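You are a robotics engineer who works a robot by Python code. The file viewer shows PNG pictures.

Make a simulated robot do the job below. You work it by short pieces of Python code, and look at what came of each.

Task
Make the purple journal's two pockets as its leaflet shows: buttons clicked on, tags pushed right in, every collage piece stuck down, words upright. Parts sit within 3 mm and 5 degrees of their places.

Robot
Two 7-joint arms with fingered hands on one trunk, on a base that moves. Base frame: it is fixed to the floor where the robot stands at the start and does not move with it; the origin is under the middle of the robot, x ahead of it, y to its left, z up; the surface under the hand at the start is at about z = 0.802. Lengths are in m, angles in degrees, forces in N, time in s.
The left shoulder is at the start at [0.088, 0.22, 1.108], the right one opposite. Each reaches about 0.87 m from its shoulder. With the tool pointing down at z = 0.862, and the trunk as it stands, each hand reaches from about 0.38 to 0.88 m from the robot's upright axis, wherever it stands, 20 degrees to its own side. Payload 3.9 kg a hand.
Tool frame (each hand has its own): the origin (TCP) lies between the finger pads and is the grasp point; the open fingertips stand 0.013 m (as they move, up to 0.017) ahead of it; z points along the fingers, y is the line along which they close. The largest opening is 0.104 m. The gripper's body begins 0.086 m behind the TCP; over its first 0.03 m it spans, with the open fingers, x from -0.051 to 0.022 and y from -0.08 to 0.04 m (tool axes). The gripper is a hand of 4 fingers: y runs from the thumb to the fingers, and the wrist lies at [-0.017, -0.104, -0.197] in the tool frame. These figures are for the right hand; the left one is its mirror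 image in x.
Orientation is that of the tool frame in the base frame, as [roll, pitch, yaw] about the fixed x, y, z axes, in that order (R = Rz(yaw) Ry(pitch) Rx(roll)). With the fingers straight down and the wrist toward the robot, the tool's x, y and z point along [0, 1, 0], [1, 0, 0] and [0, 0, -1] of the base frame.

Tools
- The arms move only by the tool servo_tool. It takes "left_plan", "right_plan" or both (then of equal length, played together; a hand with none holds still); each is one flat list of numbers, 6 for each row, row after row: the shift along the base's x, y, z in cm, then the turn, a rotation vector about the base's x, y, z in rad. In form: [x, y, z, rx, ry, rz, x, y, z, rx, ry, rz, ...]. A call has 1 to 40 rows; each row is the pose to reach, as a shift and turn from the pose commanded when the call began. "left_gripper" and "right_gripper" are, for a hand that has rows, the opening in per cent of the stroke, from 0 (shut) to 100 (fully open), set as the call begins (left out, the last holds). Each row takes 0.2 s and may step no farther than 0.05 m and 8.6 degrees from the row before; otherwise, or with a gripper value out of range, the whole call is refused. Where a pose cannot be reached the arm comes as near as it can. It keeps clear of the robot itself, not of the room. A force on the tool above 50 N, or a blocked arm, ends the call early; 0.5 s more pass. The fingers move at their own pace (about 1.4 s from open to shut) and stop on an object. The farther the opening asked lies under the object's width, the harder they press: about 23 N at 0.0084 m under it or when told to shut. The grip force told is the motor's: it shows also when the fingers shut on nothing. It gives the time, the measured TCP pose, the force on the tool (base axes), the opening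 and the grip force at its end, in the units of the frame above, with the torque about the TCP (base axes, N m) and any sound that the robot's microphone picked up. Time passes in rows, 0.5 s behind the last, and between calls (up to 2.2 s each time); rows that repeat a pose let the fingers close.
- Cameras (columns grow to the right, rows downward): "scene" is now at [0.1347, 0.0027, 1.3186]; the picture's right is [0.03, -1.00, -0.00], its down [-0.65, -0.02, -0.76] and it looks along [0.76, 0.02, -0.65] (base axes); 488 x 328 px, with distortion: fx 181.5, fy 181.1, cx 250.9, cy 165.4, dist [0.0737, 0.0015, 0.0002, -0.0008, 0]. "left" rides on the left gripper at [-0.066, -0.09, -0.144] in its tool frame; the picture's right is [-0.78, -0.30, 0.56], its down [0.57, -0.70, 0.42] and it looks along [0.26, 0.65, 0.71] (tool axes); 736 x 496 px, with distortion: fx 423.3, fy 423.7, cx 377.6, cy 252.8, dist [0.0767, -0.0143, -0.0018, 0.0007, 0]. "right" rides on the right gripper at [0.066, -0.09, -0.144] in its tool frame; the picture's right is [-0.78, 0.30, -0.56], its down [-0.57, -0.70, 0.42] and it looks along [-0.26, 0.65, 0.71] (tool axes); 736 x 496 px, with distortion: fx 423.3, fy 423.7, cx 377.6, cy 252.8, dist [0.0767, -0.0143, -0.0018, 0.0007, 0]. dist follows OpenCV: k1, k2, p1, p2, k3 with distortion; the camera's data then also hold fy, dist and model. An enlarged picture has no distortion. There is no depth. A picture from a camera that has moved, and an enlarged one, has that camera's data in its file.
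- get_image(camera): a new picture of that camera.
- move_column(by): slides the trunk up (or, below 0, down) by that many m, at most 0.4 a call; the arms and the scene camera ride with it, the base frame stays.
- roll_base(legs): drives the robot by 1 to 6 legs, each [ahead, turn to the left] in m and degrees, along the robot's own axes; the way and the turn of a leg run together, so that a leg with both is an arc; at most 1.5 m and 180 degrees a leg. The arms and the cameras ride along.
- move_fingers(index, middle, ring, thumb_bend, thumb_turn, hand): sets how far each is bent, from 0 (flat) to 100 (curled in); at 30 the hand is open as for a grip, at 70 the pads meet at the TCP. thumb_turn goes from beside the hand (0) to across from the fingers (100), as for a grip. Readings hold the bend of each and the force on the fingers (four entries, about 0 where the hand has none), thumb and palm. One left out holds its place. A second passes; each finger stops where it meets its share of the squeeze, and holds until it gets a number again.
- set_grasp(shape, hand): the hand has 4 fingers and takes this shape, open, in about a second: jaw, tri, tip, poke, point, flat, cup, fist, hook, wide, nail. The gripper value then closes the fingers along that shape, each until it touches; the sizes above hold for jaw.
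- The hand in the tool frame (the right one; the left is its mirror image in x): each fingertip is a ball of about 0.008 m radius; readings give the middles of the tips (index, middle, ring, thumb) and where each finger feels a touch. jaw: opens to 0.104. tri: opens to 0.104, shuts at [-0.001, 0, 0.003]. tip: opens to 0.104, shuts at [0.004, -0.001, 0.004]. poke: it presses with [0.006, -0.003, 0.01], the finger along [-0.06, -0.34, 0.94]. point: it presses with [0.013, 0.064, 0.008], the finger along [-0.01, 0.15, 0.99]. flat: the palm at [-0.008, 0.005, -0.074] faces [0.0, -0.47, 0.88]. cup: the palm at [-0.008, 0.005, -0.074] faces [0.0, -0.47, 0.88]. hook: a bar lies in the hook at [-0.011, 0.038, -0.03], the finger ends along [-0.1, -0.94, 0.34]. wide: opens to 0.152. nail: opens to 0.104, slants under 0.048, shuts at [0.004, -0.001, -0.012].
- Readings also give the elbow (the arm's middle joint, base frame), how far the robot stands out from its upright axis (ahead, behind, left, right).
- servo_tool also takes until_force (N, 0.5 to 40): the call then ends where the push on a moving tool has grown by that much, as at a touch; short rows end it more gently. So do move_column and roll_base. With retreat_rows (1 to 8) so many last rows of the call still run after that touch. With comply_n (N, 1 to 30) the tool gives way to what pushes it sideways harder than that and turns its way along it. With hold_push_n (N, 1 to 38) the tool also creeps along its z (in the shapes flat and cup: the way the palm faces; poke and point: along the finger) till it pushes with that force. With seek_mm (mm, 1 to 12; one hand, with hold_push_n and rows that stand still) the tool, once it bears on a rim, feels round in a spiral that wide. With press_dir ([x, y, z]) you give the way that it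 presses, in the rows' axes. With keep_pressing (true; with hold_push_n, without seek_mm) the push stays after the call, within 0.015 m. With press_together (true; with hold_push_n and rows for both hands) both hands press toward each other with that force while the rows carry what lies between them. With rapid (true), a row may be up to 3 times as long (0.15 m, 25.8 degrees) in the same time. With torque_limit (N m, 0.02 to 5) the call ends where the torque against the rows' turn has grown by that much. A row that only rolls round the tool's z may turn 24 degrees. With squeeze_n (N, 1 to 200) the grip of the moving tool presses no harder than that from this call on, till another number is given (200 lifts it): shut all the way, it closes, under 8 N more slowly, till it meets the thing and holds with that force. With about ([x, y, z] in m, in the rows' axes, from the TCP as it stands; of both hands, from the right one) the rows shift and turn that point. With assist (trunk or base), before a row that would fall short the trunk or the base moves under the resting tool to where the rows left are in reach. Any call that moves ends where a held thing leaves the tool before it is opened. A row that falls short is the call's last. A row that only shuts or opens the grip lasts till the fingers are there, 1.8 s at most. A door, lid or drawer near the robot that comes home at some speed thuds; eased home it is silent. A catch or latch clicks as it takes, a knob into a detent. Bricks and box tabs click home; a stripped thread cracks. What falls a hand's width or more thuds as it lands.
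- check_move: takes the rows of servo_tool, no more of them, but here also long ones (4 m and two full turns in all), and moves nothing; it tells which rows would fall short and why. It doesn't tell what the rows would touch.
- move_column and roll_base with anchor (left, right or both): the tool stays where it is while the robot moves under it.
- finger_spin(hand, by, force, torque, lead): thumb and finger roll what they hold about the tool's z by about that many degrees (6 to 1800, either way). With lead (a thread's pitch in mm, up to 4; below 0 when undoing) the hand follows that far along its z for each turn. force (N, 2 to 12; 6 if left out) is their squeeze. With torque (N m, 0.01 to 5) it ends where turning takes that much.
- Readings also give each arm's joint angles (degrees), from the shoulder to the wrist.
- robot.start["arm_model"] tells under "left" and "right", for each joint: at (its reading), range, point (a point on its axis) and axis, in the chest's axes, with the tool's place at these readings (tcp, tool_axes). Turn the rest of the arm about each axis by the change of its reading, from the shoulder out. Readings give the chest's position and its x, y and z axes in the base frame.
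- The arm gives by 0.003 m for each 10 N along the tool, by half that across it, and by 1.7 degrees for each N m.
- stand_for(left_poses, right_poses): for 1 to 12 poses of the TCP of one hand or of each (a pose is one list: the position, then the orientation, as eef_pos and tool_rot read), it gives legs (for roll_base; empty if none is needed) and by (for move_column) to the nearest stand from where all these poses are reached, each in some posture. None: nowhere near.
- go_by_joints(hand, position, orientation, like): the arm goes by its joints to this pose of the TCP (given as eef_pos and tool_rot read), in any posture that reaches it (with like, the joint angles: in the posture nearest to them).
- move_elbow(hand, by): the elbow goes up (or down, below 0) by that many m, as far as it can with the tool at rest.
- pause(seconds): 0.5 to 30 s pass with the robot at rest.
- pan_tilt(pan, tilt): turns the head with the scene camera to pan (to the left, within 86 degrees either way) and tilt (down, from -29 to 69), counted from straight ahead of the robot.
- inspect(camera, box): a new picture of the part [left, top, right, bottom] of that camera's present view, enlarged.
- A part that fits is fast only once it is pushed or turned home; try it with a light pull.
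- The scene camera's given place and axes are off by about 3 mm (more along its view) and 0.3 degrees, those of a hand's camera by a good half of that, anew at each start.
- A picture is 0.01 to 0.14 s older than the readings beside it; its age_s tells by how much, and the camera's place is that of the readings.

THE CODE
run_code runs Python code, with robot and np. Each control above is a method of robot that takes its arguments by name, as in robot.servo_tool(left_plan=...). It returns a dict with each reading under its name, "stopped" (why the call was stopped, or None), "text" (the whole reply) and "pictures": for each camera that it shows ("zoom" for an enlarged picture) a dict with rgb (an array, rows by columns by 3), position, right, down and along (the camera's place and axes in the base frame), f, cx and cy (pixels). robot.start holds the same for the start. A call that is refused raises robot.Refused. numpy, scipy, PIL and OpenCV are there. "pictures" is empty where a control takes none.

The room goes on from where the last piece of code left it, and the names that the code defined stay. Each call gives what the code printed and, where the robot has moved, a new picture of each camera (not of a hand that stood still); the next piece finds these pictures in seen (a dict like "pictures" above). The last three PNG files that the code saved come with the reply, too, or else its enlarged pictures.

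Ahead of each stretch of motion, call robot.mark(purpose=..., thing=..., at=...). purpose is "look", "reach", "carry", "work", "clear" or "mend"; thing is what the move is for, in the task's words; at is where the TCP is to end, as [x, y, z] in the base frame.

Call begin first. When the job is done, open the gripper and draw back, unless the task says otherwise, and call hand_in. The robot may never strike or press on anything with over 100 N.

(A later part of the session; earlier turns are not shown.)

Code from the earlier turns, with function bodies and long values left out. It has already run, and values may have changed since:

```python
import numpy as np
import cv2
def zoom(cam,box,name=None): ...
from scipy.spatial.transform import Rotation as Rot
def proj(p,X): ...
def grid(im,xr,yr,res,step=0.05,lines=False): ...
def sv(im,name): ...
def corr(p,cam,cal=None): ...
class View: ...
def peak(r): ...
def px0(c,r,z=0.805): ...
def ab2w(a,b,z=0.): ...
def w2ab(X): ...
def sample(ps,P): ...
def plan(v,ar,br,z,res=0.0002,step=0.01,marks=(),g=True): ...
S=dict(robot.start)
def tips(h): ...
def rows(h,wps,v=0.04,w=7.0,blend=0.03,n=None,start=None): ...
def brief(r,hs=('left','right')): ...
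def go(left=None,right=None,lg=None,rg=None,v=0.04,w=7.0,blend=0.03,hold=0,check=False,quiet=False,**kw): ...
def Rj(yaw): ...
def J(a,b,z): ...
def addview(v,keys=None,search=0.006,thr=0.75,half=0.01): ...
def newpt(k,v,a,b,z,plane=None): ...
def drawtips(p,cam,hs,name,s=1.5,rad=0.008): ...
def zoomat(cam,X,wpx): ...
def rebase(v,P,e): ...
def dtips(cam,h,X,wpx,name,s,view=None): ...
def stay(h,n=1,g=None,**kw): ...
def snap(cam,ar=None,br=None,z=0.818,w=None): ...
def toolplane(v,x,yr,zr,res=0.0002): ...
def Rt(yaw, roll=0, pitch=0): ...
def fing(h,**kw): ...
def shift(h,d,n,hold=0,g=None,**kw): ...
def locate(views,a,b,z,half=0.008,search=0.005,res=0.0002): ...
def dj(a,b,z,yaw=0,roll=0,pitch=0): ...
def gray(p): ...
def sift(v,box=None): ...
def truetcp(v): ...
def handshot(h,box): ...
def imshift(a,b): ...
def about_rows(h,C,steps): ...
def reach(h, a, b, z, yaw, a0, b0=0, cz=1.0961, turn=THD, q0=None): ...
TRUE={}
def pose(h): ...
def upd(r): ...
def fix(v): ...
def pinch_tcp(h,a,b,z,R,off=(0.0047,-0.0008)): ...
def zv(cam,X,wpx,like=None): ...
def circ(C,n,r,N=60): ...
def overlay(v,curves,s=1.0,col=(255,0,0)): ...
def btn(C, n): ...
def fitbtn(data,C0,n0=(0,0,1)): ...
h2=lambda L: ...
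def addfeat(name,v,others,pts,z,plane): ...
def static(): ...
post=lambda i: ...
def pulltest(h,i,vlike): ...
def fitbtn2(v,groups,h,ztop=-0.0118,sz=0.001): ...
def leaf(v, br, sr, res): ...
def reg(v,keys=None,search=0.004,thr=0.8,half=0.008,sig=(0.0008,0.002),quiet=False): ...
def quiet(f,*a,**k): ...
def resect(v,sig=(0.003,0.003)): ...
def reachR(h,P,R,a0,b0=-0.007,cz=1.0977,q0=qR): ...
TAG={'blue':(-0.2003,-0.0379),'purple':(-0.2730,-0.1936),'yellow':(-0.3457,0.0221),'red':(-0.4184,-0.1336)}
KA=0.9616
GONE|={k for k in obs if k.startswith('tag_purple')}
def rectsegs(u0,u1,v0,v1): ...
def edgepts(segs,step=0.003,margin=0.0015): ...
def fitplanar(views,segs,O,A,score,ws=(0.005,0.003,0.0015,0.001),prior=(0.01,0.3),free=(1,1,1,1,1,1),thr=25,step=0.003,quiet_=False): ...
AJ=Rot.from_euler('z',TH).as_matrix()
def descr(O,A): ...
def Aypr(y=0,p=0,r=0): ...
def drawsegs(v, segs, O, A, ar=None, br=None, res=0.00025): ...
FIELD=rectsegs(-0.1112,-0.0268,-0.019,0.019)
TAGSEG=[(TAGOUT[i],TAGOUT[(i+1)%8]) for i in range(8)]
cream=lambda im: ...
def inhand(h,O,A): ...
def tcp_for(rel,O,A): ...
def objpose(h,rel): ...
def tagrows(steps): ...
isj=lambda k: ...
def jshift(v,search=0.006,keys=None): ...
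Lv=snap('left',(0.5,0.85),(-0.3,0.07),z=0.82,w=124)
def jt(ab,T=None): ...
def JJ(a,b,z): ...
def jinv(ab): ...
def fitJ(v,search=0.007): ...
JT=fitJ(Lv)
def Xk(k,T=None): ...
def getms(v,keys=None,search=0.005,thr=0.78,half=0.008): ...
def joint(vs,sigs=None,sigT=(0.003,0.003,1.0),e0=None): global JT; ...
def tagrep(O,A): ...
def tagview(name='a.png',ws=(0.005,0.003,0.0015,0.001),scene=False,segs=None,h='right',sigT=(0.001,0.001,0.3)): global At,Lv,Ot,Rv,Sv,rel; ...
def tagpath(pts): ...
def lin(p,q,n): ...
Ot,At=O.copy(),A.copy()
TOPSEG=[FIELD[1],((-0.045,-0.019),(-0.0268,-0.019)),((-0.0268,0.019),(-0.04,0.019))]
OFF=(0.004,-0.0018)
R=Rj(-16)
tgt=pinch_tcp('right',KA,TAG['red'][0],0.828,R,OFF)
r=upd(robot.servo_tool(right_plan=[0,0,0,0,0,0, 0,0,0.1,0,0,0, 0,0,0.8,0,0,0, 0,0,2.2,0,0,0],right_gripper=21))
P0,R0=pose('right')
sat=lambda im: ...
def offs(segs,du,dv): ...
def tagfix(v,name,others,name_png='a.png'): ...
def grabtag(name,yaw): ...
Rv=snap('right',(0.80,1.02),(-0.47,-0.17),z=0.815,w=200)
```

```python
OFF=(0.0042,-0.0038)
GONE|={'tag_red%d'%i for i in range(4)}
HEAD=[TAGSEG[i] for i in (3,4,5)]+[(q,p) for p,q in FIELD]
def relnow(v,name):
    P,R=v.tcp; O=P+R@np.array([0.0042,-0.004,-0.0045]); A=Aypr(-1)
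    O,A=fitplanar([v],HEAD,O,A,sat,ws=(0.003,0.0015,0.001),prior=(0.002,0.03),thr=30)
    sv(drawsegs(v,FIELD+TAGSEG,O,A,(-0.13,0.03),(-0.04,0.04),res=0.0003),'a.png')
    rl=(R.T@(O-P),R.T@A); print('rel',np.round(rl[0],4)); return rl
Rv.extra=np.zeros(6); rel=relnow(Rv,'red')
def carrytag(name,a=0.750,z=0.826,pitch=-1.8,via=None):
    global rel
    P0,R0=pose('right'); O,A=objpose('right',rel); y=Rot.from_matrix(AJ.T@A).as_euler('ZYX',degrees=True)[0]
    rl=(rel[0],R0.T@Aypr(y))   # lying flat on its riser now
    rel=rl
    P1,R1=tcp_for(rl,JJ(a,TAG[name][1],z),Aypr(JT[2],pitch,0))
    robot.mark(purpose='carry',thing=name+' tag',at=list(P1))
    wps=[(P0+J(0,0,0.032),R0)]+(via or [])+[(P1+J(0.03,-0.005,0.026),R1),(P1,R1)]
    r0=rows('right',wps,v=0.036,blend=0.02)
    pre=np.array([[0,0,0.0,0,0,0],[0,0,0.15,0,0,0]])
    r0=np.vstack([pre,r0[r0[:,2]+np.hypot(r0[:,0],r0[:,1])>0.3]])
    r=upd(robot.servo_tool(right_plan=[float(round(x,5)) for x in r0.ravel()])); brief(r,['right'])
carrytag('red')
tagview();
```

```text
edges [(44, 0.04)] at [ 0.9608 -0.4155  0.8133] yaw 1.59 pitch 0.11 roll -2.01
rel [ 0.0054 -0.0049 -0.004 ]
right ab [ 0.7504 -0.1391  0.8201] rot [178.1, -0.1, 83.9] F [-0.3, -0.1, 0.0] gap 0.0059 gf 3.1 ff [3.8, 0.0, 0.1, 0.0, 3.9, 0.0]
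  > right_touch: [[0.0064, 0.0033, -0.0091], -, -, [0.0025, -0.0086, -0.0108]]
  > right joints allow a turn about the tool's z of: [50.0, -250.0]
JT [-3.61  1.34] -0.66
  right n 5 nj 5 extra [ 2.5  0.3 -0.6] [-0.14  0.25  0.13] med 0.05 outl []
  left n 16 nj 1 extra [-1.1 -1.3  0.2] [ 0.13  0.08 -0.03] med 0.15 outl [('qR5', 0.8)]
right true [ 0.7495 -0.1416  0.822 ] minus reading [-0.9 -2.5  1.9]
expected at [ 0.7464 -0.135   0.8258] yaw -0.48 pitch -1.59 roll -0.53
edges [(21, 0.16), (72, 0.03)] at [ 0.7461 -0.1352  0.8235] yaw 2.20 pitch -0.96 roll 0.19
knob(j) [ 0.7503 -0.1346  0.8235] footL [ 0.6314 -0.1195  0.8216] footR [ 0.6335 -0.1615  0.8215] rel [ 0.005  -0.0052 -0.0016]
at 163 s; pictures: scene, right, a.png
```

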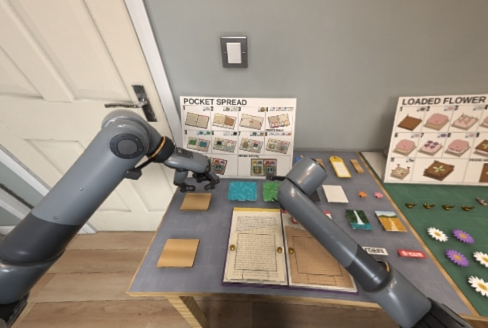

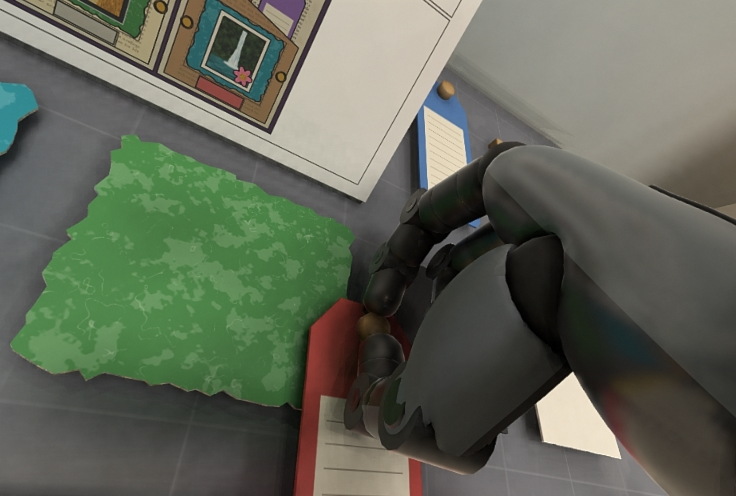

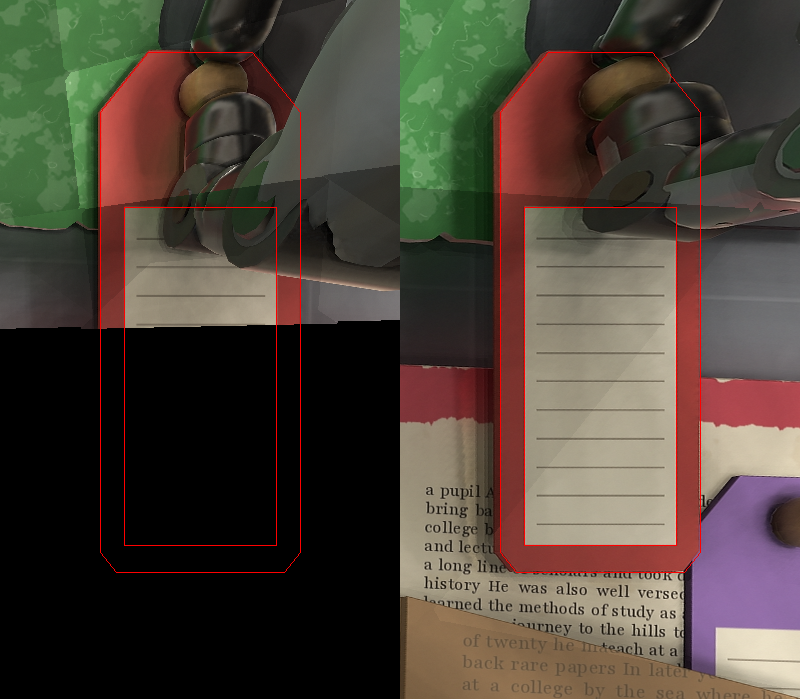

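```python
robot.mark(purpose='carry',thing='red tag',at=list(pose('right')[0]+J(-0.003,0.001,-0.002)))
b=TAG['red'][1]
r=upd(robot.servo_tool(right_plan=tagpath([(0.750,b-0.0005,0.8233,1.5,-1.1),(0.7495,b,0.8228,0.2,-1.3),(0.7485,b,0.8221,0,-1.6),(0.747,b,0.8215,0,-1.9)]))); brief(r,['right'])
tagview();
```

```text
right ab [ 0.7473 -0.1368  0.8189] rot [177.3, -0.6, 80.7] F [-0.1, 0.2, -0.1] gap 0.0059 gf 3.2 ff [3.8, 0.1, 0.0, 0.0, 3.9, 0.1]
  > right_touch: [[0.0059, 0.0034, -0.0086], -, -, [0.0025, -0.0083, -0.0107]]
  > right joints allow a turn about the tool's z of: [50.0, -250.0]
JT [-3.47  1.25] -0.64
  right n 5 nj 5 extra [ 2.8  0.4 -0.1] [-0.11  0.27  0.09] med 0.06 outl []
  left n 15 nj 1 extra [-1.2 -1.6  0.4] [ 0.1   0.1  -0.01] med 0.12 outl [('qR5', 0.8)]
right true [ 0.7465 -0.1399  0.8207] minus reading [-0.8 -3.1  1.8]
expected at [ 0.7434 -0.1333  0.8221] yaw -0.98 pitch -1.89 roll 0.34
edges [(21, 0.17), (71, 0.03)] at [ 0.7436 -0.1333  0.8219] yaw -0.82 pitch -1.96 roll 0.36
knob(j) [ 0.7476 -0.1327  0.8219] footL [ 0.6297 -0.1113  0.818 ] footR [ 0.6296 -0.1533  0.8177] rel [ 0.005  -0.005  -0.0014]
at 164 s; pictures: scene, right, a.png
```

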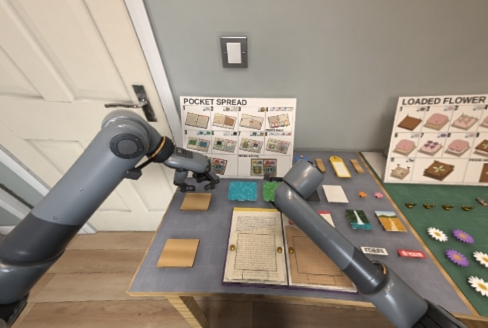

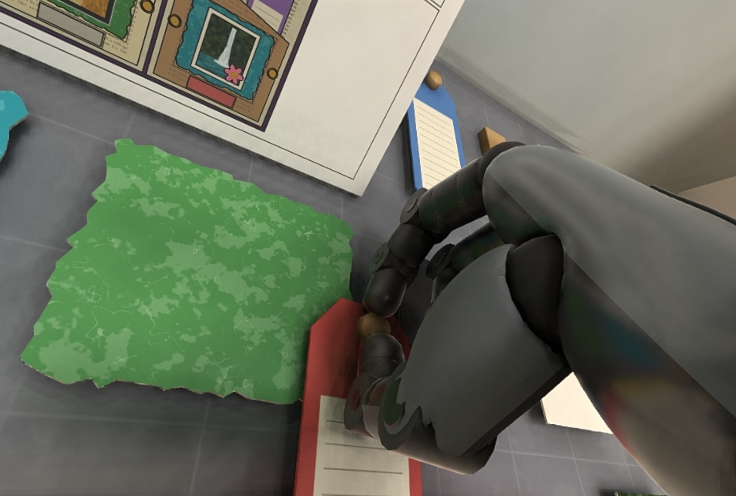

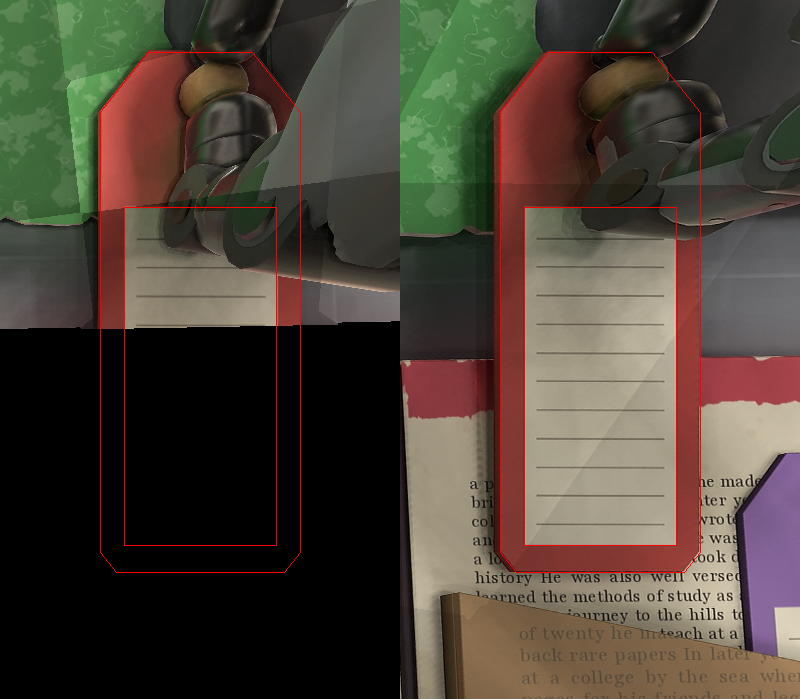

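```python
def slide(name,db0=0.0,f=1.8):
    b=TAG[name][1]; y0,pp,r0=Rot.from_matrix(AJ.T@At).as_euler('ZYX',degrees=True); k=jinv(w2ab(Ot))
    ae=0.7345 if name in ('red','blue') else 0.7215     # knob's a when the foot's middle reaches the card edge
    p0=(k[0],k[1],k[2],y0-JT[2],pp); p1=(ae-0.002,b+db0,0.8211,0,-1.6); p2=(ae-0.022,b+db0,0.8201,0,-1.05); p3=(ae-0.045,b+db0,0.8194,0,-0.55)
    p4=(0.658,b+db0,0.8191,0,-0.35); p5=(0.6528,b+db0,0.8191,0,-0.35); p6=(0.6447,b+db0,0.8191,0,-0.35)
    pts=lin(p0,p1,4)+lin(p1,p2,4)+lin(p2,p3,5)+lin(p3,p4,max(2,int(round((p3[0]-0.658)/0.005))))+lin(p4,p5,2)+lin(p5,p6,9)
    robot.mark(purpose='work',thing=name+' tag',at=list(pose('right')[0]+JJ(0.648,b,0.819)-Ot))
    r=upd(robot.servo_tool(right_plan=tagpath(pts),until_force=f)); brief(r,['right']); print(len(pts),'rows')
slide('red',db0=0.0003)
tagview(segs=TOPSEG,ws=(0.002,0.001,0.0007));
```

```text
right ab [ 0.6457 -0.1375  0.8172] rot [178.5, 0.0, 80.8] F [0.8, 1.2, 0.6] gap 0.0063 gf 3.2 ff [3.5, 0.0, 0.0, 0.1, 2.6, 0.0]
STOPPED: stopped in row 30 (right hand): the force on the tool changed by as much as was asked; the commanded pose now lies on the row's line, as far along as the tool got
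  > right_touch: [[0.0061, 0.0021, -0.0088], -, -, [0.0034, -0.0088, -0.01]]
  > right joints allow a turn about the tool's z of: [30.0, -280.0]
  > stopped in row 30 (right hand): the force on the tool changed by as much as was asked; the commanded pose now lies on the row's line, as far along as the tool got
30 rows
JT [-3.41  1.04] -0.56
  right n 6 nj 5 extra [ 1.2 -0.3  0.5] [-0.09  0.15  0.16] med 0.07 outl []
  left n 20 nj 4 extra [-0.9 -1.7  0.3] [ 0.05  0.02 -0.05] med 0.17 outl [('qR5', 0.8), ('tag_yellow3', 1.4)]
right true [ 0.6459 -0.139   0.8178] minus reading [ 0.2 -1.5  0.6]
expected at [ 0.643  -0.1325  0.8191] yaw -0.70 pitch -0.64 roll 0.36
edges [(7, 0.15), (5, 0.28)] at [ 0.642  -0.1353  0.8206] yaw -5.51 pitch -1.15 roll 0.33
knob(j) [ 0.6459 -0.1357  0.8206] footL [ 0.5302 -0.1046  0.8184] footR [ 0.5265 -0.1464  0.8181] rel [ 0.0021 -0.005  -0.0029]
at 171 s; pictures: scene, right, a.png
```

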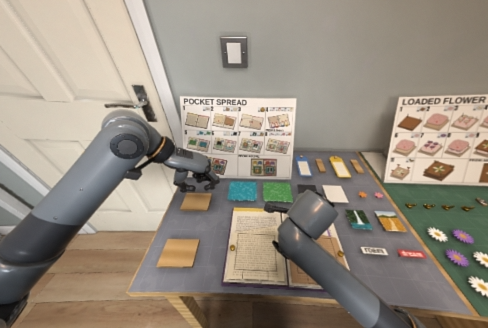

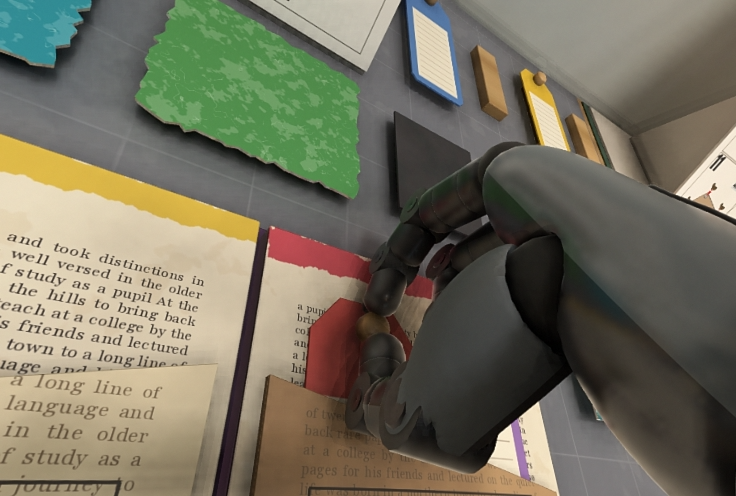

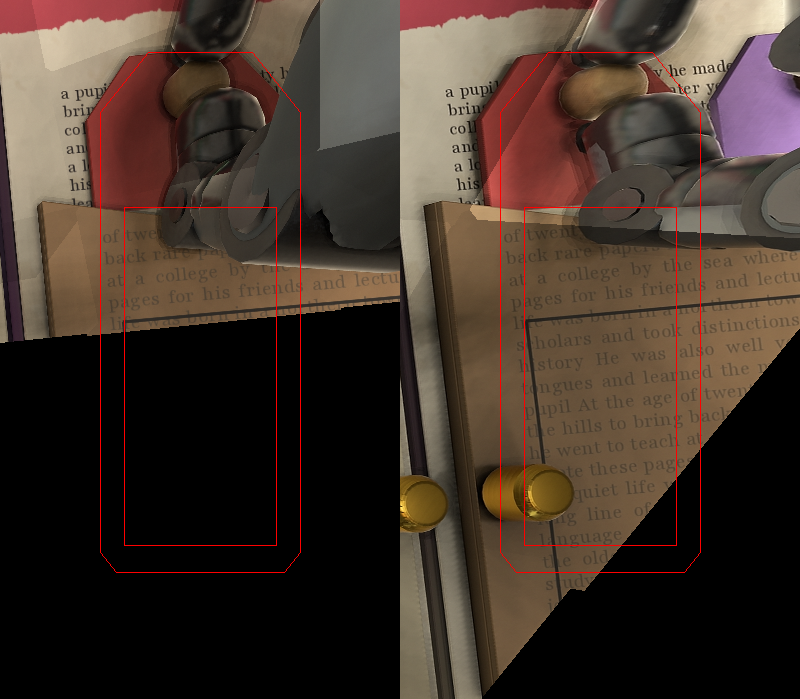

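```python
def release(thing):
    P0,R0=pose('right')
    robot.mark(purpose='clear',thing=thing,at=list(P0+J(0,0,0.022)))
    r=upd(robot.servo_tool(right_plan=[0,0,0.05,0,0,0, 0,0,0.2,0,0,0, 0,0,0.9,0,0,0, 0,0,2.2,0,0,0],right_gripper=21)); brief(r,['right'])
R=Rj(-18); tgt=pinch_tcp('right',KA,TAG['blue'][0],0.828,R,OFF)
PL,RL=pose('left'); P0,R0=pose('right')
go(left=[(PL+J(0.0,0.09,0),RL)],right=[(P0+J(0.03,-0.01,0.05),R0),(tgt+J(-0.04,-0.0,0.03),R),(tgt,R)],check=True)
print(np.round(w2ab(tgt),4))
```

```text
every row is in reach
left fingertips at the last pose, as now bent (base frame): [[0.598, 0.354, 0.939], [0.604, 0.382, 0.973], [0.619, 0.396, 0.981], [0.586, 0.39, 0.94]]
right fingertips at the last pose, as now bent (base frame): [[0.994, 0.005, 0.839], [0.982, -0.013, 0.879], [0.977, -0.032, 0.887], [0.971, -0.001, 0.84]]
[ 0.9639 -0.2055  0.828 ]
at 171 s; pictures: scene
```

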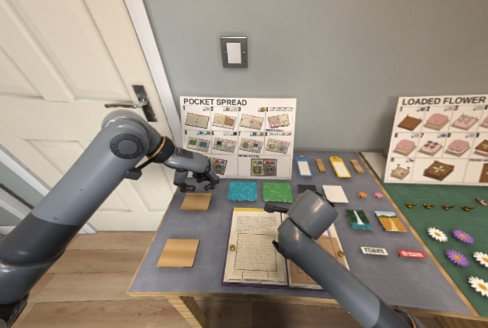

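```python
Pc=Rv.pos; print(np.round(w2ab(Pc),4))
z2=zoomat('scene',Pc,70); im=z2['rgb'].copy()
P,R=pose('right'); zc=corr(z2,'scene')
for nm,d in (('c',[0,0,0]),('x',[0.02,0,0]),('y',[0,0.02,0]),('z',[0,0,0.02])):
    u=proj(zc,Pc+R@np.array(d)); cv2.circle(im,(int(u[0]),int(u[1])),3,(255,0,0),-1); cv2.putText(im,nm,(int(u[0])+4,int(u[1])-4),0,0.5,(255,255,0),1)
sv(cv2.resize(im,None,fx=2,fy=2,interpolation=cv2.INTER_CUBIC),'a.png')
Pc=Lv.pos; z2=zoomat('scene',Pc,90); im=z2['rgb'].copy(); P,R=pose('left'); zc=corr(z2,'scene')
for nm,d in (('c',[0,0,0]),('x',[0.02,0,0]),('y',[0,0.02,0]),('z',[0,0,0.02])):
    u=proj(zc,Pc+R@np.array(d)); cv2.circle(im,(int(u[0]),int(u[1])),3,(255,0,0),-1); cv2.putText(im,nm,(int(u[0])+4,int(u[1])-4),0,0.5,(255,255,0),1)
sv(cv2.resize(im,None,fx=2,fy=2,interpolation=cv2.INTER_CUBIC),'b.png')
```

```text
[ 0.5802 -0.0421  0.9565]
at 171 s; pictures: a.png, b.png
```

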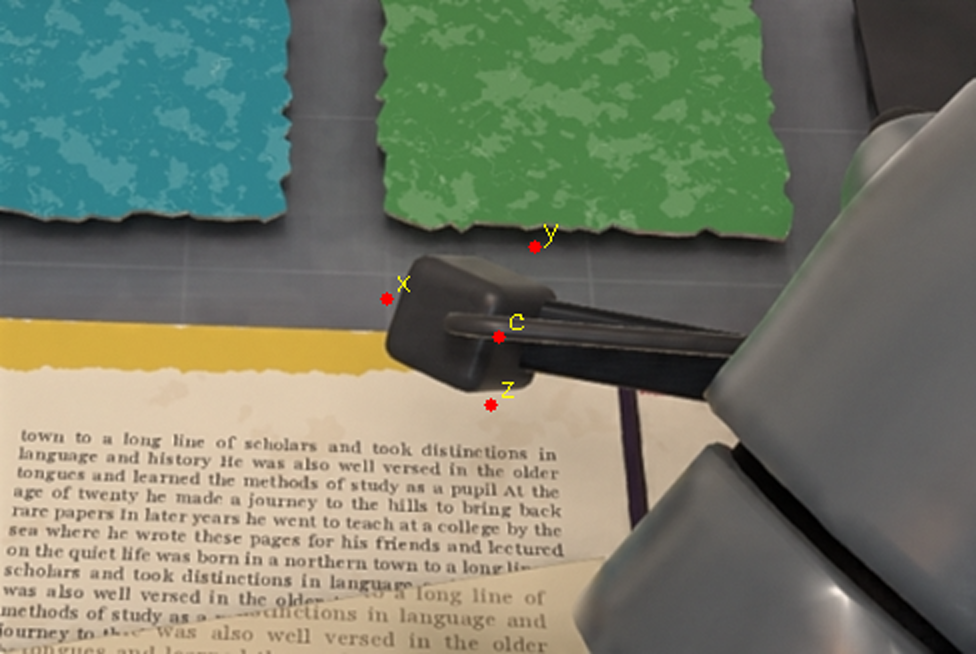

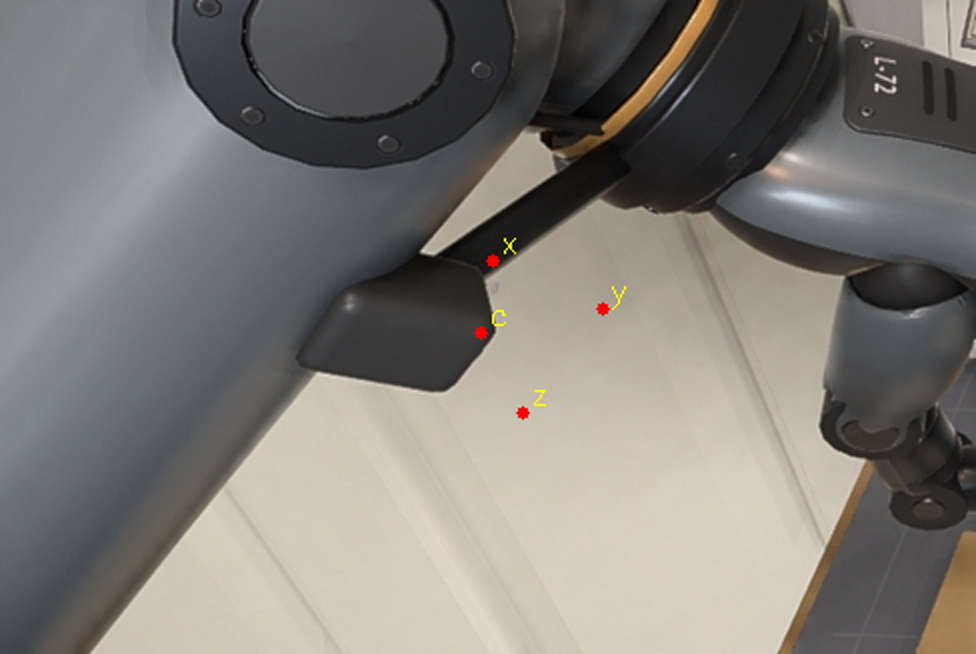

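```python
release('red tag')
R=Rj(-10); tgt=pinch_tcp('right',KA,TAG['blue'][0],0.828,R,OFF)
PL,RL=pose('left'); P0,R0=pose('right')
robot.mark(purpose='reach',thing='blue tag',at=list(tgt))
go(left=[(PL+J(0.0,0.09,0),RL)],right=[(J(0.69,-0.17,0.862),Rj(-17)),(J(0.78,-0.207,0.862),R),(tgt+J(-0.035,-0.001,0.024),R),(tgt,R)])
Rv=snap('right',(0.80,1.02),(-0.32,-0.14),z=0.815,w=200); tagfix(Rv,'blue',[])
```

```text
right ab [ 0.6458 -0.1376  0.8384] rot [178.5, -0.1, 80.8] F [0.1, 0.6, -0.7] gap 0.022 gf 0.1 ff [0.0, 0.1, 0.1, 0.0, 0.0, 0.0]
  > right joints allow a turn about the tool's z of: [10.0, -280.0]
left ab [0.661  0.244  0.9279] rot [-179.9, 0.2, 31.6] F [0.4, -0.2, -0.8] gap 0.0229 gf 0.0 ff [0.0, 0.0, 0.0, 0.0, 0.0, 0.0]
right ab [ 0.9652 -0.2072  0.8287] rot [-179.8, 0.0, 92.0] F [0.7, -0.2, 0.4] gap 0.022 gf 0.1 ff [0.0, 0.0, 0.0, 0.0, 0.1, 0.0]
  > left joints allow a turn about the tool's z of: [160.0, -170.0]
  > right joints allow a turn about the tool's z of: [40.0, -50.0]
edges [(51, 0.06)] at [ 0.9622 -0.1982  0.8149] yaw 0.12 pitch 0.18 roll 0.04
edges [(40, 0.03)] at [ 0.9623 -0.1983  0.8146] yaw 0.18 pitch 0.15 roll 0.10
true [ 0.9645 -0.2091  0.8289] minus reading [-0.7 -2.   0.2]
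at 176 s; pictures: scene, right, left, a.png
```

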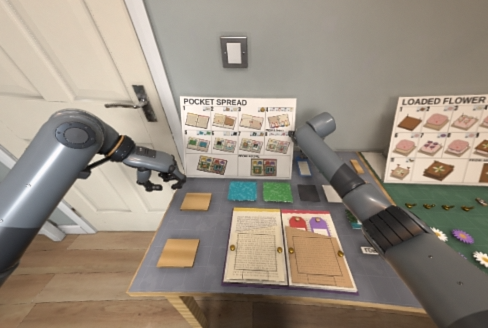

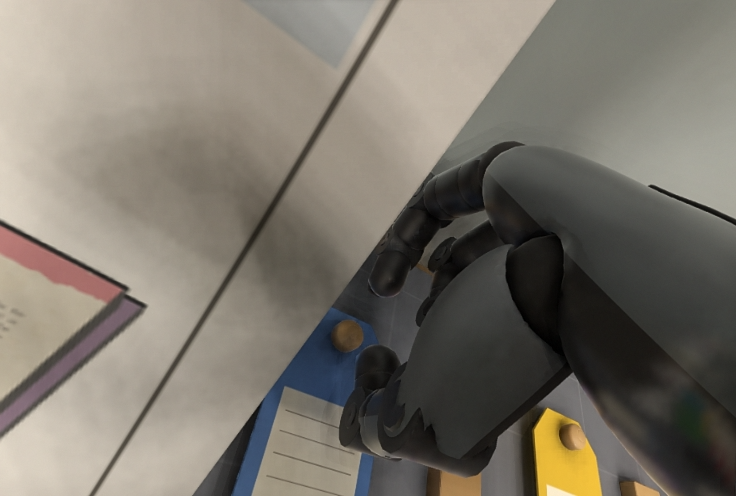

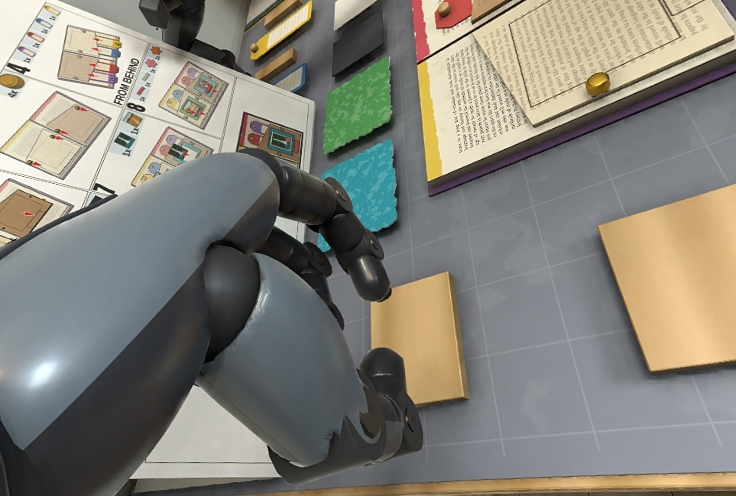

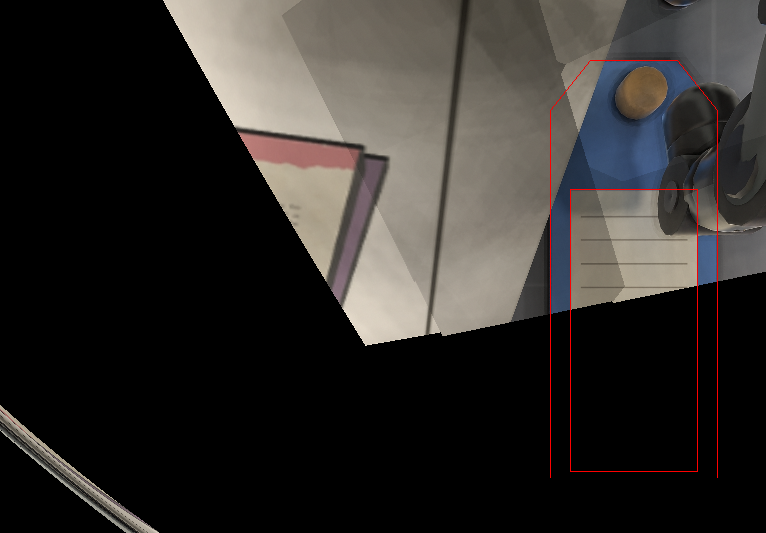

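```python
OFF=(0.0038,-0.0036)
grabtag('blue',-10)
Rv=snap('right',(0.80,1.02),(-0.32,-0.14),z=0.815,w=200); Rv.extra=np.zeros(6); rel=relnow(Rv,'blue')
```

```text
right ab [ 0.9653 -0.2015  0.8105] rot [-179.9, 0.1, 91.8] F [0.8, 0.0, -0.5] gap 0.0221 gf 0.1 ff [0.0, 0.1, 0.0, 0.0, 0.4, 0.1]
STOPPED: stopped in row 8 (right hand): the force on the tool changed by as much as was asked; the commanded pose now lies on the row's line, as far along as the tool got
  > right_touch: [-, -, -, [0.0051, -0.0151, -0.0039]]
  > right joints allow a turn about the tool's z of: [40.0, -50.0]
  > stopped in row 8 (right hand): the force on the tool changed by as much as was asked; the commanded pose now lies on the row's line, as far along as the tool got
right ab [ 0.9648 -0.2015  0.8107] rot [-179.9, 0.1, 91.8] F [0.0, 0.6, 0.6] gap 0.008 gf 4.7 ff [2.8, 0.0, 0.0, 0.0, 3.1, 0.0]
STOPPED: stopped in row 4 (right hand): the held thing left the tool; the commanded pose is now the measured one
  > right_touch: [[0.0031, 0.0027, -0.0057], -, -, [-0.0003, -0.0083, -0.0091]]
  > right joints allow a turn about the tool's z of: [40.0, -50.0]
  > stopped in row 4 (right hand): the held thing left the tool; the commanded pose is now the measured one
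too few edges
rel [ 0.0042 -0.004  -0.0045]
at 179 s; pictures: scene, right, a.png
```

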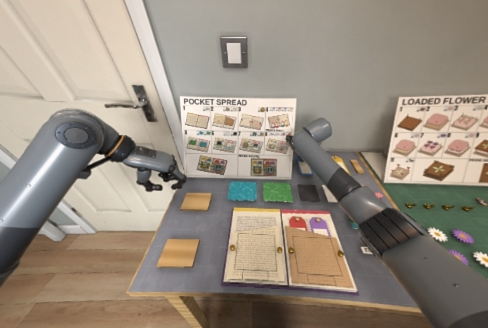

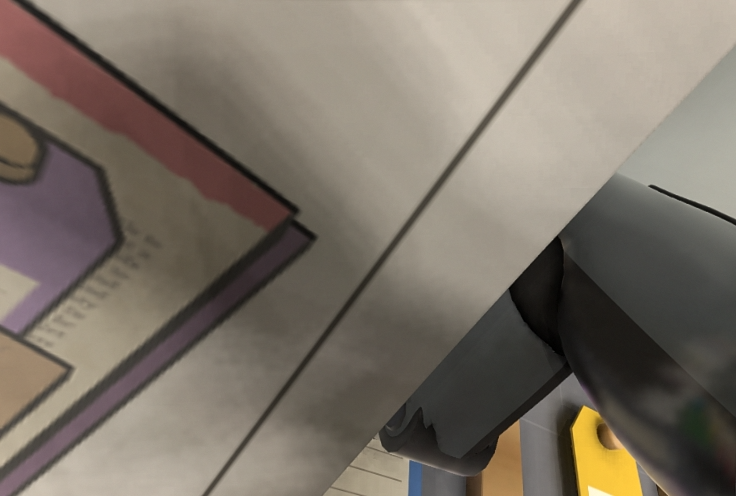

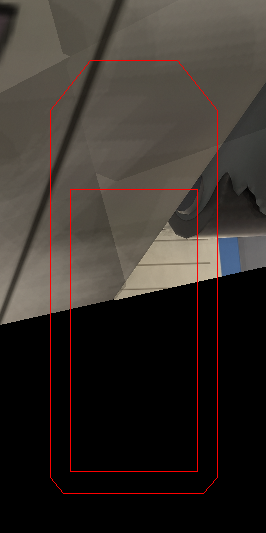

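```python
z1=zoomat('left',J(0.93,-0.2,0.83),124); sv(z1['rgb'],'a.png')
z2=zoomat('scene',J(0.93,-0.2,0.83),70); sv(z2['rgb'],'b.png')
z3=zoom('right',[300,380,472,496]); sv(z3['rgb'],'c.png')
print(S['right_fingertips'],S['right_bend'])
```

```text
[[0.0085, 0.0077, -0.012], [-0.0114, -0.0034, -0.053], [-0.0297, -0.007, -0.06], [0.0016, -0.0156, -0.0135]] [75.0, 97.0, 99.0, 50.0, 100.0]
at 179 s; pictures: a.png, b.png, c.png
```

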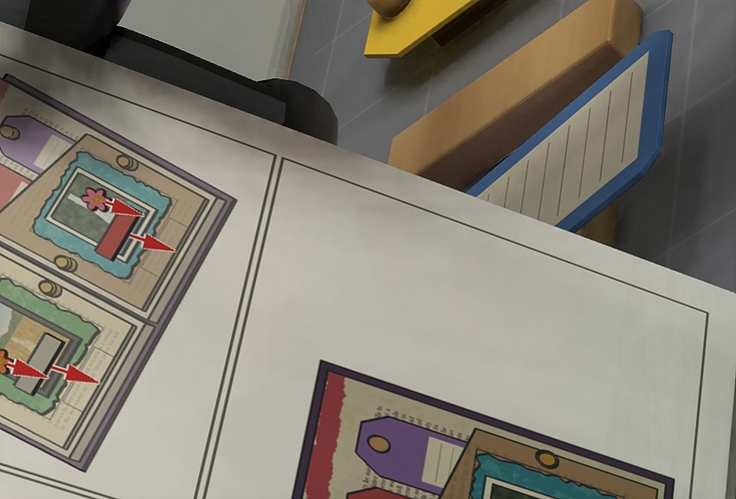

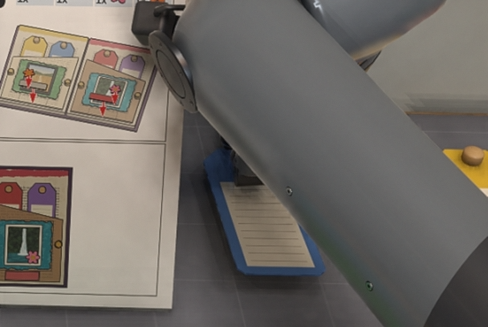

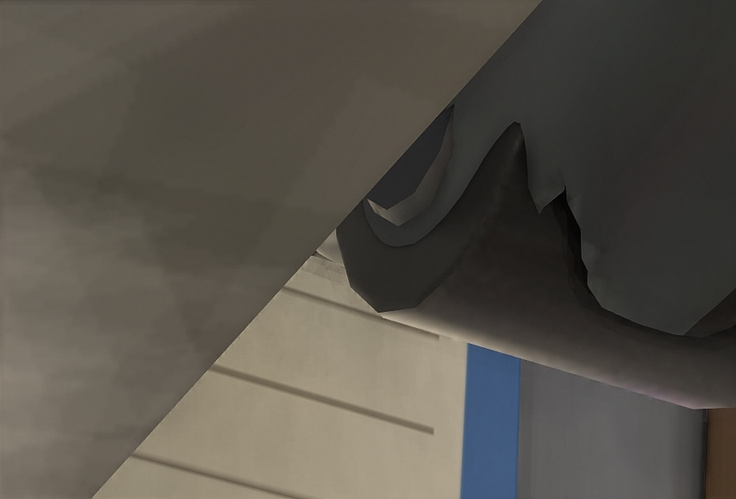

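```python
Lv=snap('left',(0.5,0.9),(-0.3,0.07),z=0.82,w=124); Lv.extra=np.zeros(6); getms(Lv,search=0.006)
Sv=snap('scene',(0.47,0.99),(-0.46,0.1),z=0.82,w=82); getms(Sv)
Lv.ms=[m for m in Lv.ms if not m[2].startswith('tag_blue')]; Sv.ms=[m for m in Sv.ms if not m[2].startswith('tag_blue')]
joint([Lv,Sv],sigs=[(0.003,0.003),(0.002,0.002)],sigT=(0.0005,0.0005,0.1))
Rv.extra=np.array([0.002,0,0,0,0,0.]); 
best=None
for p in (3,6,9,12):
    O,A=fitplanar([Lv,Sv,Rv],FIELD,J(0.9616,-0.201,0.813),Aypr(2,p,0),cream,prior=(0.004,0.1))
sv(np.hstack([drawsegs(v,FIELD+TAGSEG,O,A,(-0.13,0.03),(-0.04,0.04),res=0.0003) for v in (Lv,Sv,Rv)]),'a.png')
```

```text
JT [-3.57  0.68] -0.53
  left n 19 nj 6 extra [ 0.4 -2.1  1.4] [-0.07 -0.01 -0.05] med 0.18 outl [('wL19', 7.4)]
  scene n 16 nj 0 extra [ 0.2  3.4 -1.2] [ 0.26 -0.06  0.01] med 0.16 outl [('qR4', 1.1), ('wL21', 7.6), ('wL22', 6.5)]
edges [(33, 0.04), (58, 0.07), (3, 0.43)] at [ 0.9611 -0.2021  0.8122] yaw 0.42 pitch 5.38 roll -0.46
edges [(44, 0.04), (56, 0.11), (3, 0.4)] at [ 0.9609 -0.2016  0.8127] yaw 0.64 pitch 5.26 roll 0.09
edges [(9, 0.33), (47, 0.05), (6, 0.34)] at [ 0.9553 -0.2008  0.8158] yaw -0.54 pitch 7.33 roll 0.69
edges [(3, 0.05), (30, 0.44), (1, 0.03)] at [ 0.9656 -0.2006  0.8072] yaw 2.31 pitch 14.77 roll -6.82
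at 179 s; pictures: a.png
```

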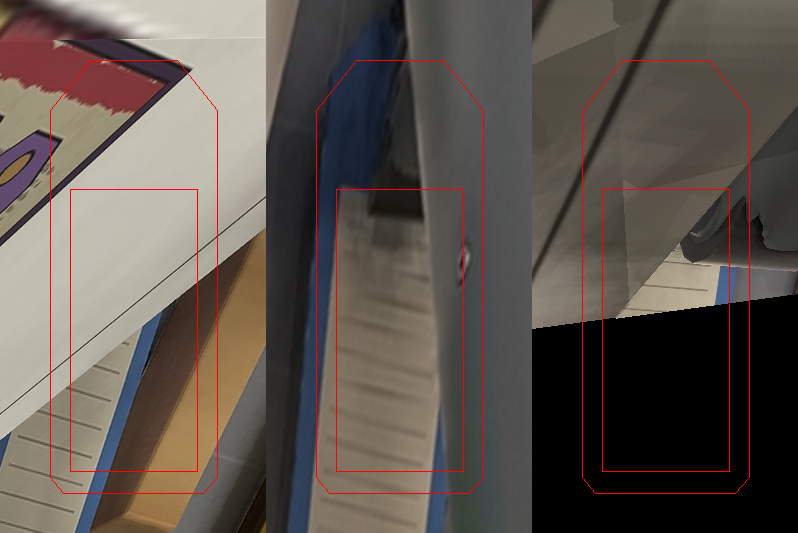

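```python
GONE|={'tag_blue%d'%i for i in range(4)}|{'wL19','wL21','wL22','qR5','qR4'}
P0,R0=pose('right'); Pt=P0+J(-0.0007,-0.002,0.0002)
rel=(R0.T@(J(0.961,-0.2018,0.8125)-Pt),R0.T@Aypr(0.5,5.3,0)); print(np.round(rel[0],4))
P1,R1=tcp_for(rel,JJ(0.752,TAG['blue'][1],0.832),Aypr(JT[2],1.0,0))
robot.mark(purpose='carry',thing='blue tag',at=list(P1))
r=upd(robot.servo_tool(right_plan=[0,0,0.1,0,0,0, 0,0,0.3,0,0,0, 0,0,0.7,0,0,0, 0,0,1.4,0,0,0])); brief(r,['right'])
ff=S['right_finger forces']
if not r['stopped'] and S['right_finger_gap']>0.004 and ff[0]>1.5:
    P0,R0=pose('right')
    go(right=[(P0+J(-0.01,-0.002,0.022),R0),(J(0.775,-0.205,0.848),R1),(P1+J(0.012,-0.02,0.018),R1),(P1,R1)],v=0.034,blend=0.02)
    tagview(ws=(0.008,0.005,0.003,0.0015,0.001))
```

```text
[ 0.0011 -0.0033 -0.0016]
right ab [ 0.9631 -0.2003  0.824 ] rot [-179.9, 0.1, 91.8] F [-0.7, 0.5, 1.1] gap 0.0068 gf 4.8 ff [4.2, 0.0, 0.0, 0.0, 4.2, 0.0]
  > right_touch: [[0.0026, 0.0033, -0.0056], -, -, [-0.0003, -0.0083, -0.0086]]
  > right joints allow a turn about the tool's z of: [40.0, -50.0]
right ab [ 0.7527 -0.0413  0.8301] rot [176.2, -0.7, 90.8] F [0.6, 0.5, 0.3] gap 0.0064 gf 5.2 ff [4.4, 0.1, 0.0, 0.1, 4.4, 0.0]
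  > right_touch: [[0.0031, 0.003, -0.0054], -, -, [0.0001, -0.008, -0.0082]]
  > right joints allow a turn about the tool's z of: [40.0, -250.0]
JT [-3.66  0.8 ] -0.43
  right n 3 nj 3 extra [2.  0.5 0.4] [-0.06  0.04  0.  ] med 0.08 outl []
  left n 13 nj 3 extra [ 0.4 -2.   1. ] [-0.07 -0.   -0.05] med 0.16 outl []
right true [ 0.7526 -0.0434  0.8307] minus reading [-0.1 -2.2  0.6]
expected at [ 0.7494 -0.0417  0.8321] yaw -0.57 pitch 1.35 roll 0.04
edges [(20, 0.05), (75, 0.03)] at [ 0.7483 -0.0421  0.8319] yaw 0.05 pitch 0.90 roll 0.57
knob(j) [ 0.7516 -0.0416  0.8319] footL [ 0.6334 -0.0216  0.834 ] footR [ 0.6338 -0.0636  0.8335] rel [ 0.0005 -0.0044 -0.0014]
at 184 s; pictures: scene, right, a.png
```

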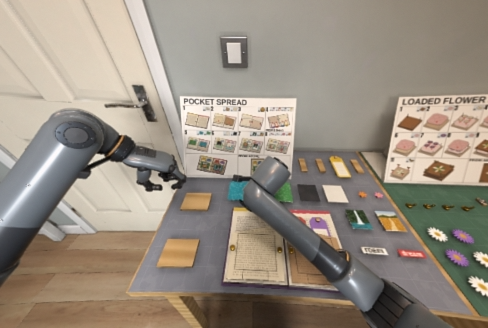

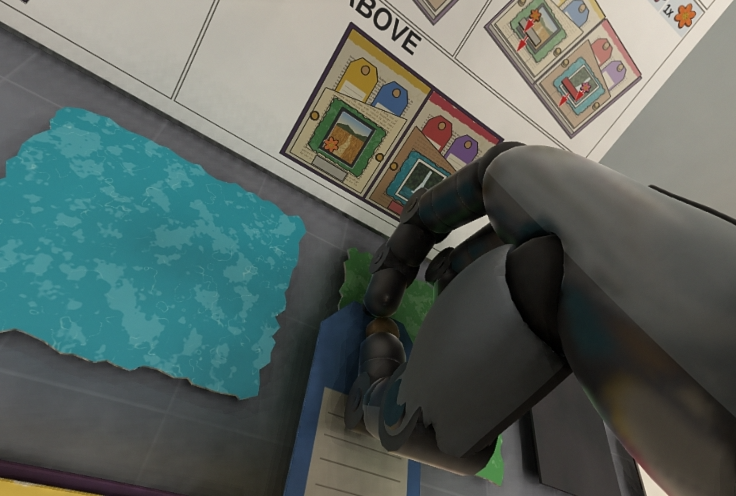

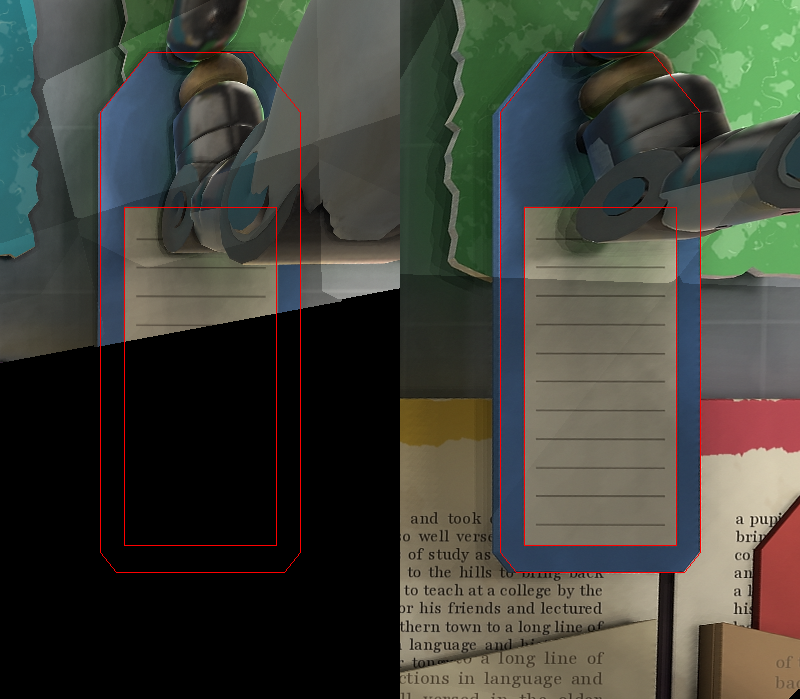

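```python
def tagpath(pts,roll=False):
    y0,p0,r0=Rot.from_matrix(AJ.T@At).as_euler('ZYX',degrees=True); o=w2ab(Ot); st=[]
    for i,(a,b,z,y,p) in enumerate(pts):
        q=jt([a,b,z])-o; st.append((q[0],q[1],q[2],y+JT[2]-y0,-r0*min(1,(i+1)/3) if roll else 0,p-p0))
    return tagrows(st)
b=TAG['blue'][1]
robot.mark(purpose='carry',thing='blue tag',at=list(pose('right')[0]+J(-0.004,0.004,-0.01)))
r=upd(robot.servo_tool(right_plan=tagpath([(0.751,b-0.002,0.829,0.3,0),(0.750,b-0.0005,0.8255,0,-0.9),(0.749,b,0.8232,0,-1.4),(0.748,b,0.8221,0,-1.7),(0.747,b,0.8215,0,-1.9)],roll=True))); brief(r,['right'])
tagview();
```

```text
right ab [ 0.7493 -0.0355  0.8201] rot [173.0, -0.8, 90.6] F [-0.4, 0.2, -0.6] gap 0.0065 gf 5.2 ff [4.6, 0.0, 0.0, 0.1, 4.5, 0.0]
  > right_touch: [[0.0025, 0.0036, -0.0061], -, -, [0.0001, -0.0088, -0.0071]]
  > right joints allow a turn about the tool's z of: [50.0, -250.0]
JT [-3.55  0.98] -0.44
  right n 3 nj 3 extra [ 2.3  0.2 -0.3] [-0.09  0.03  0.02] med 0.11 outl []
  left n 9 nj 2 extra [ 0.3 -2.2  1.2] [-0.1   0.01 -0.05] med 0.09 outl []
right true [ 0.7488 -0.0375  0.8215] minus reading [-0.4 -2.   1.4]
expected at [ 0.7445 -0.0362  0.8224] yaw -0.22 pitch -2.24 roll 0.07
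edges [(21, 0.06), (74, 0.02)] at [ 0.7441 -0.0365  0.8218] yaw -0.48 pitch -2.25 roll 0.10
knob(j) [ 0.7473 -0.0362  0.8218] footL [ 0.6294 -0.0151  0.8172] footR [ 0.6294 -0.0571  0.8172] rel [ 0.0001 -0.0048 -0.0009]
at 185 s; pictures: scene, right, a.png
```

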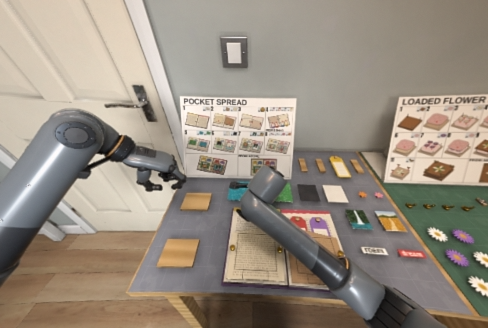

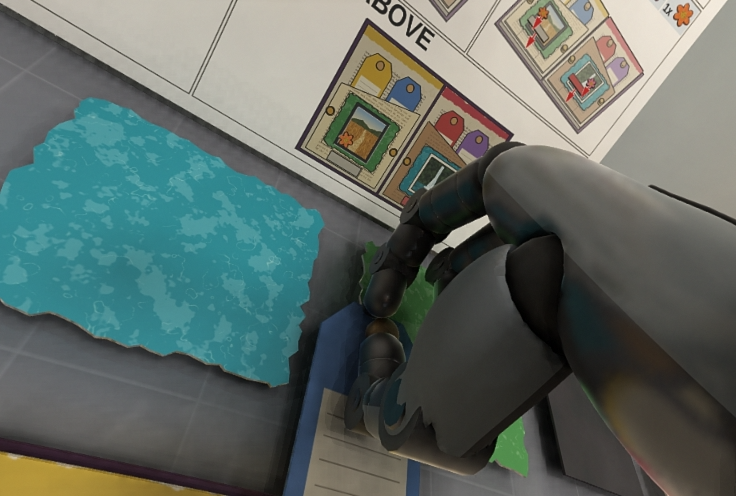

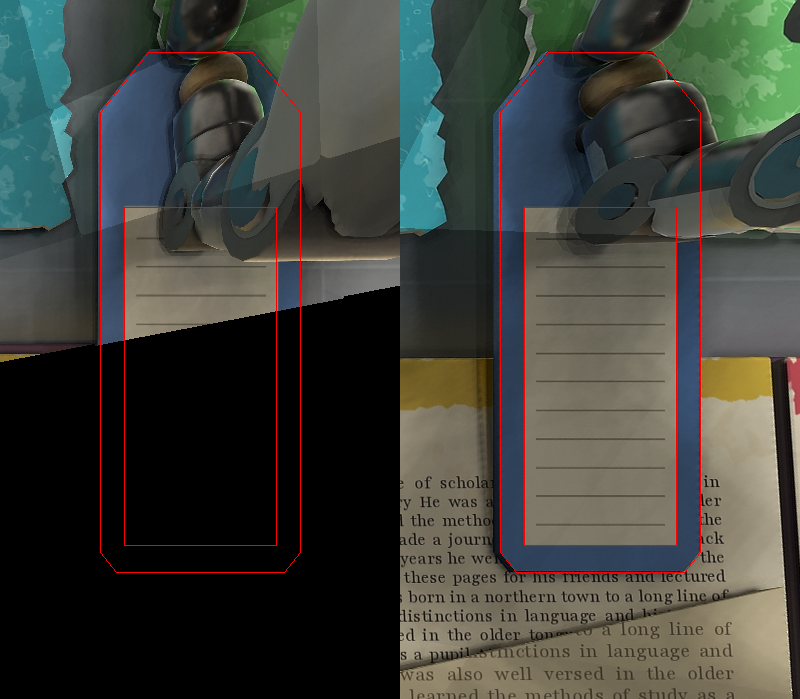

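```python
def jplan(v,ar,br,z,res=0.0001,step=0.005,lines=()):
    A_,B_=np.meshgrid(ar[1]-np.arange(int(round((ar[1]-ar[0])/res)))*res,br[1]-np.arange(int(round((br[1]-br[0])/res)))*res,indexing='ij')
    q=jt(np.stack([A_,B_,0*A_],-1)); im=sample(v.ps,ab2w(q[...,0],q[...,1],z))
    for (a0_,b0_),(a1_,b1_) in lines:
        cv2.line(im,(int(round((br[1]-b0_)/res)),int(round((ar[1]-a0_)/res))),(int(round((br[1]-b1_)/res)),int(round((ar[1]-a1_)/res))),(255,0,0),1)
    return grid(im,ar,br,res,step) if step else im
b=TAG['blue'][1]
Z=zv('left',J(0.625,b,0.818),100,like=Lv)
ln=[((0.60,b+0.025),(0.66,b+0.025)),((0.60,b-0.025),(0.66,b-0.025))]
sv(np.vstack([jplan(Z,(0.605,0.65),(b-0.045,b+0.045),z,step=0.01,lines=ln) for z in (0.8164,0.8184)]),'a.png')
```

```text
at 185 s; pictures: a.png
```

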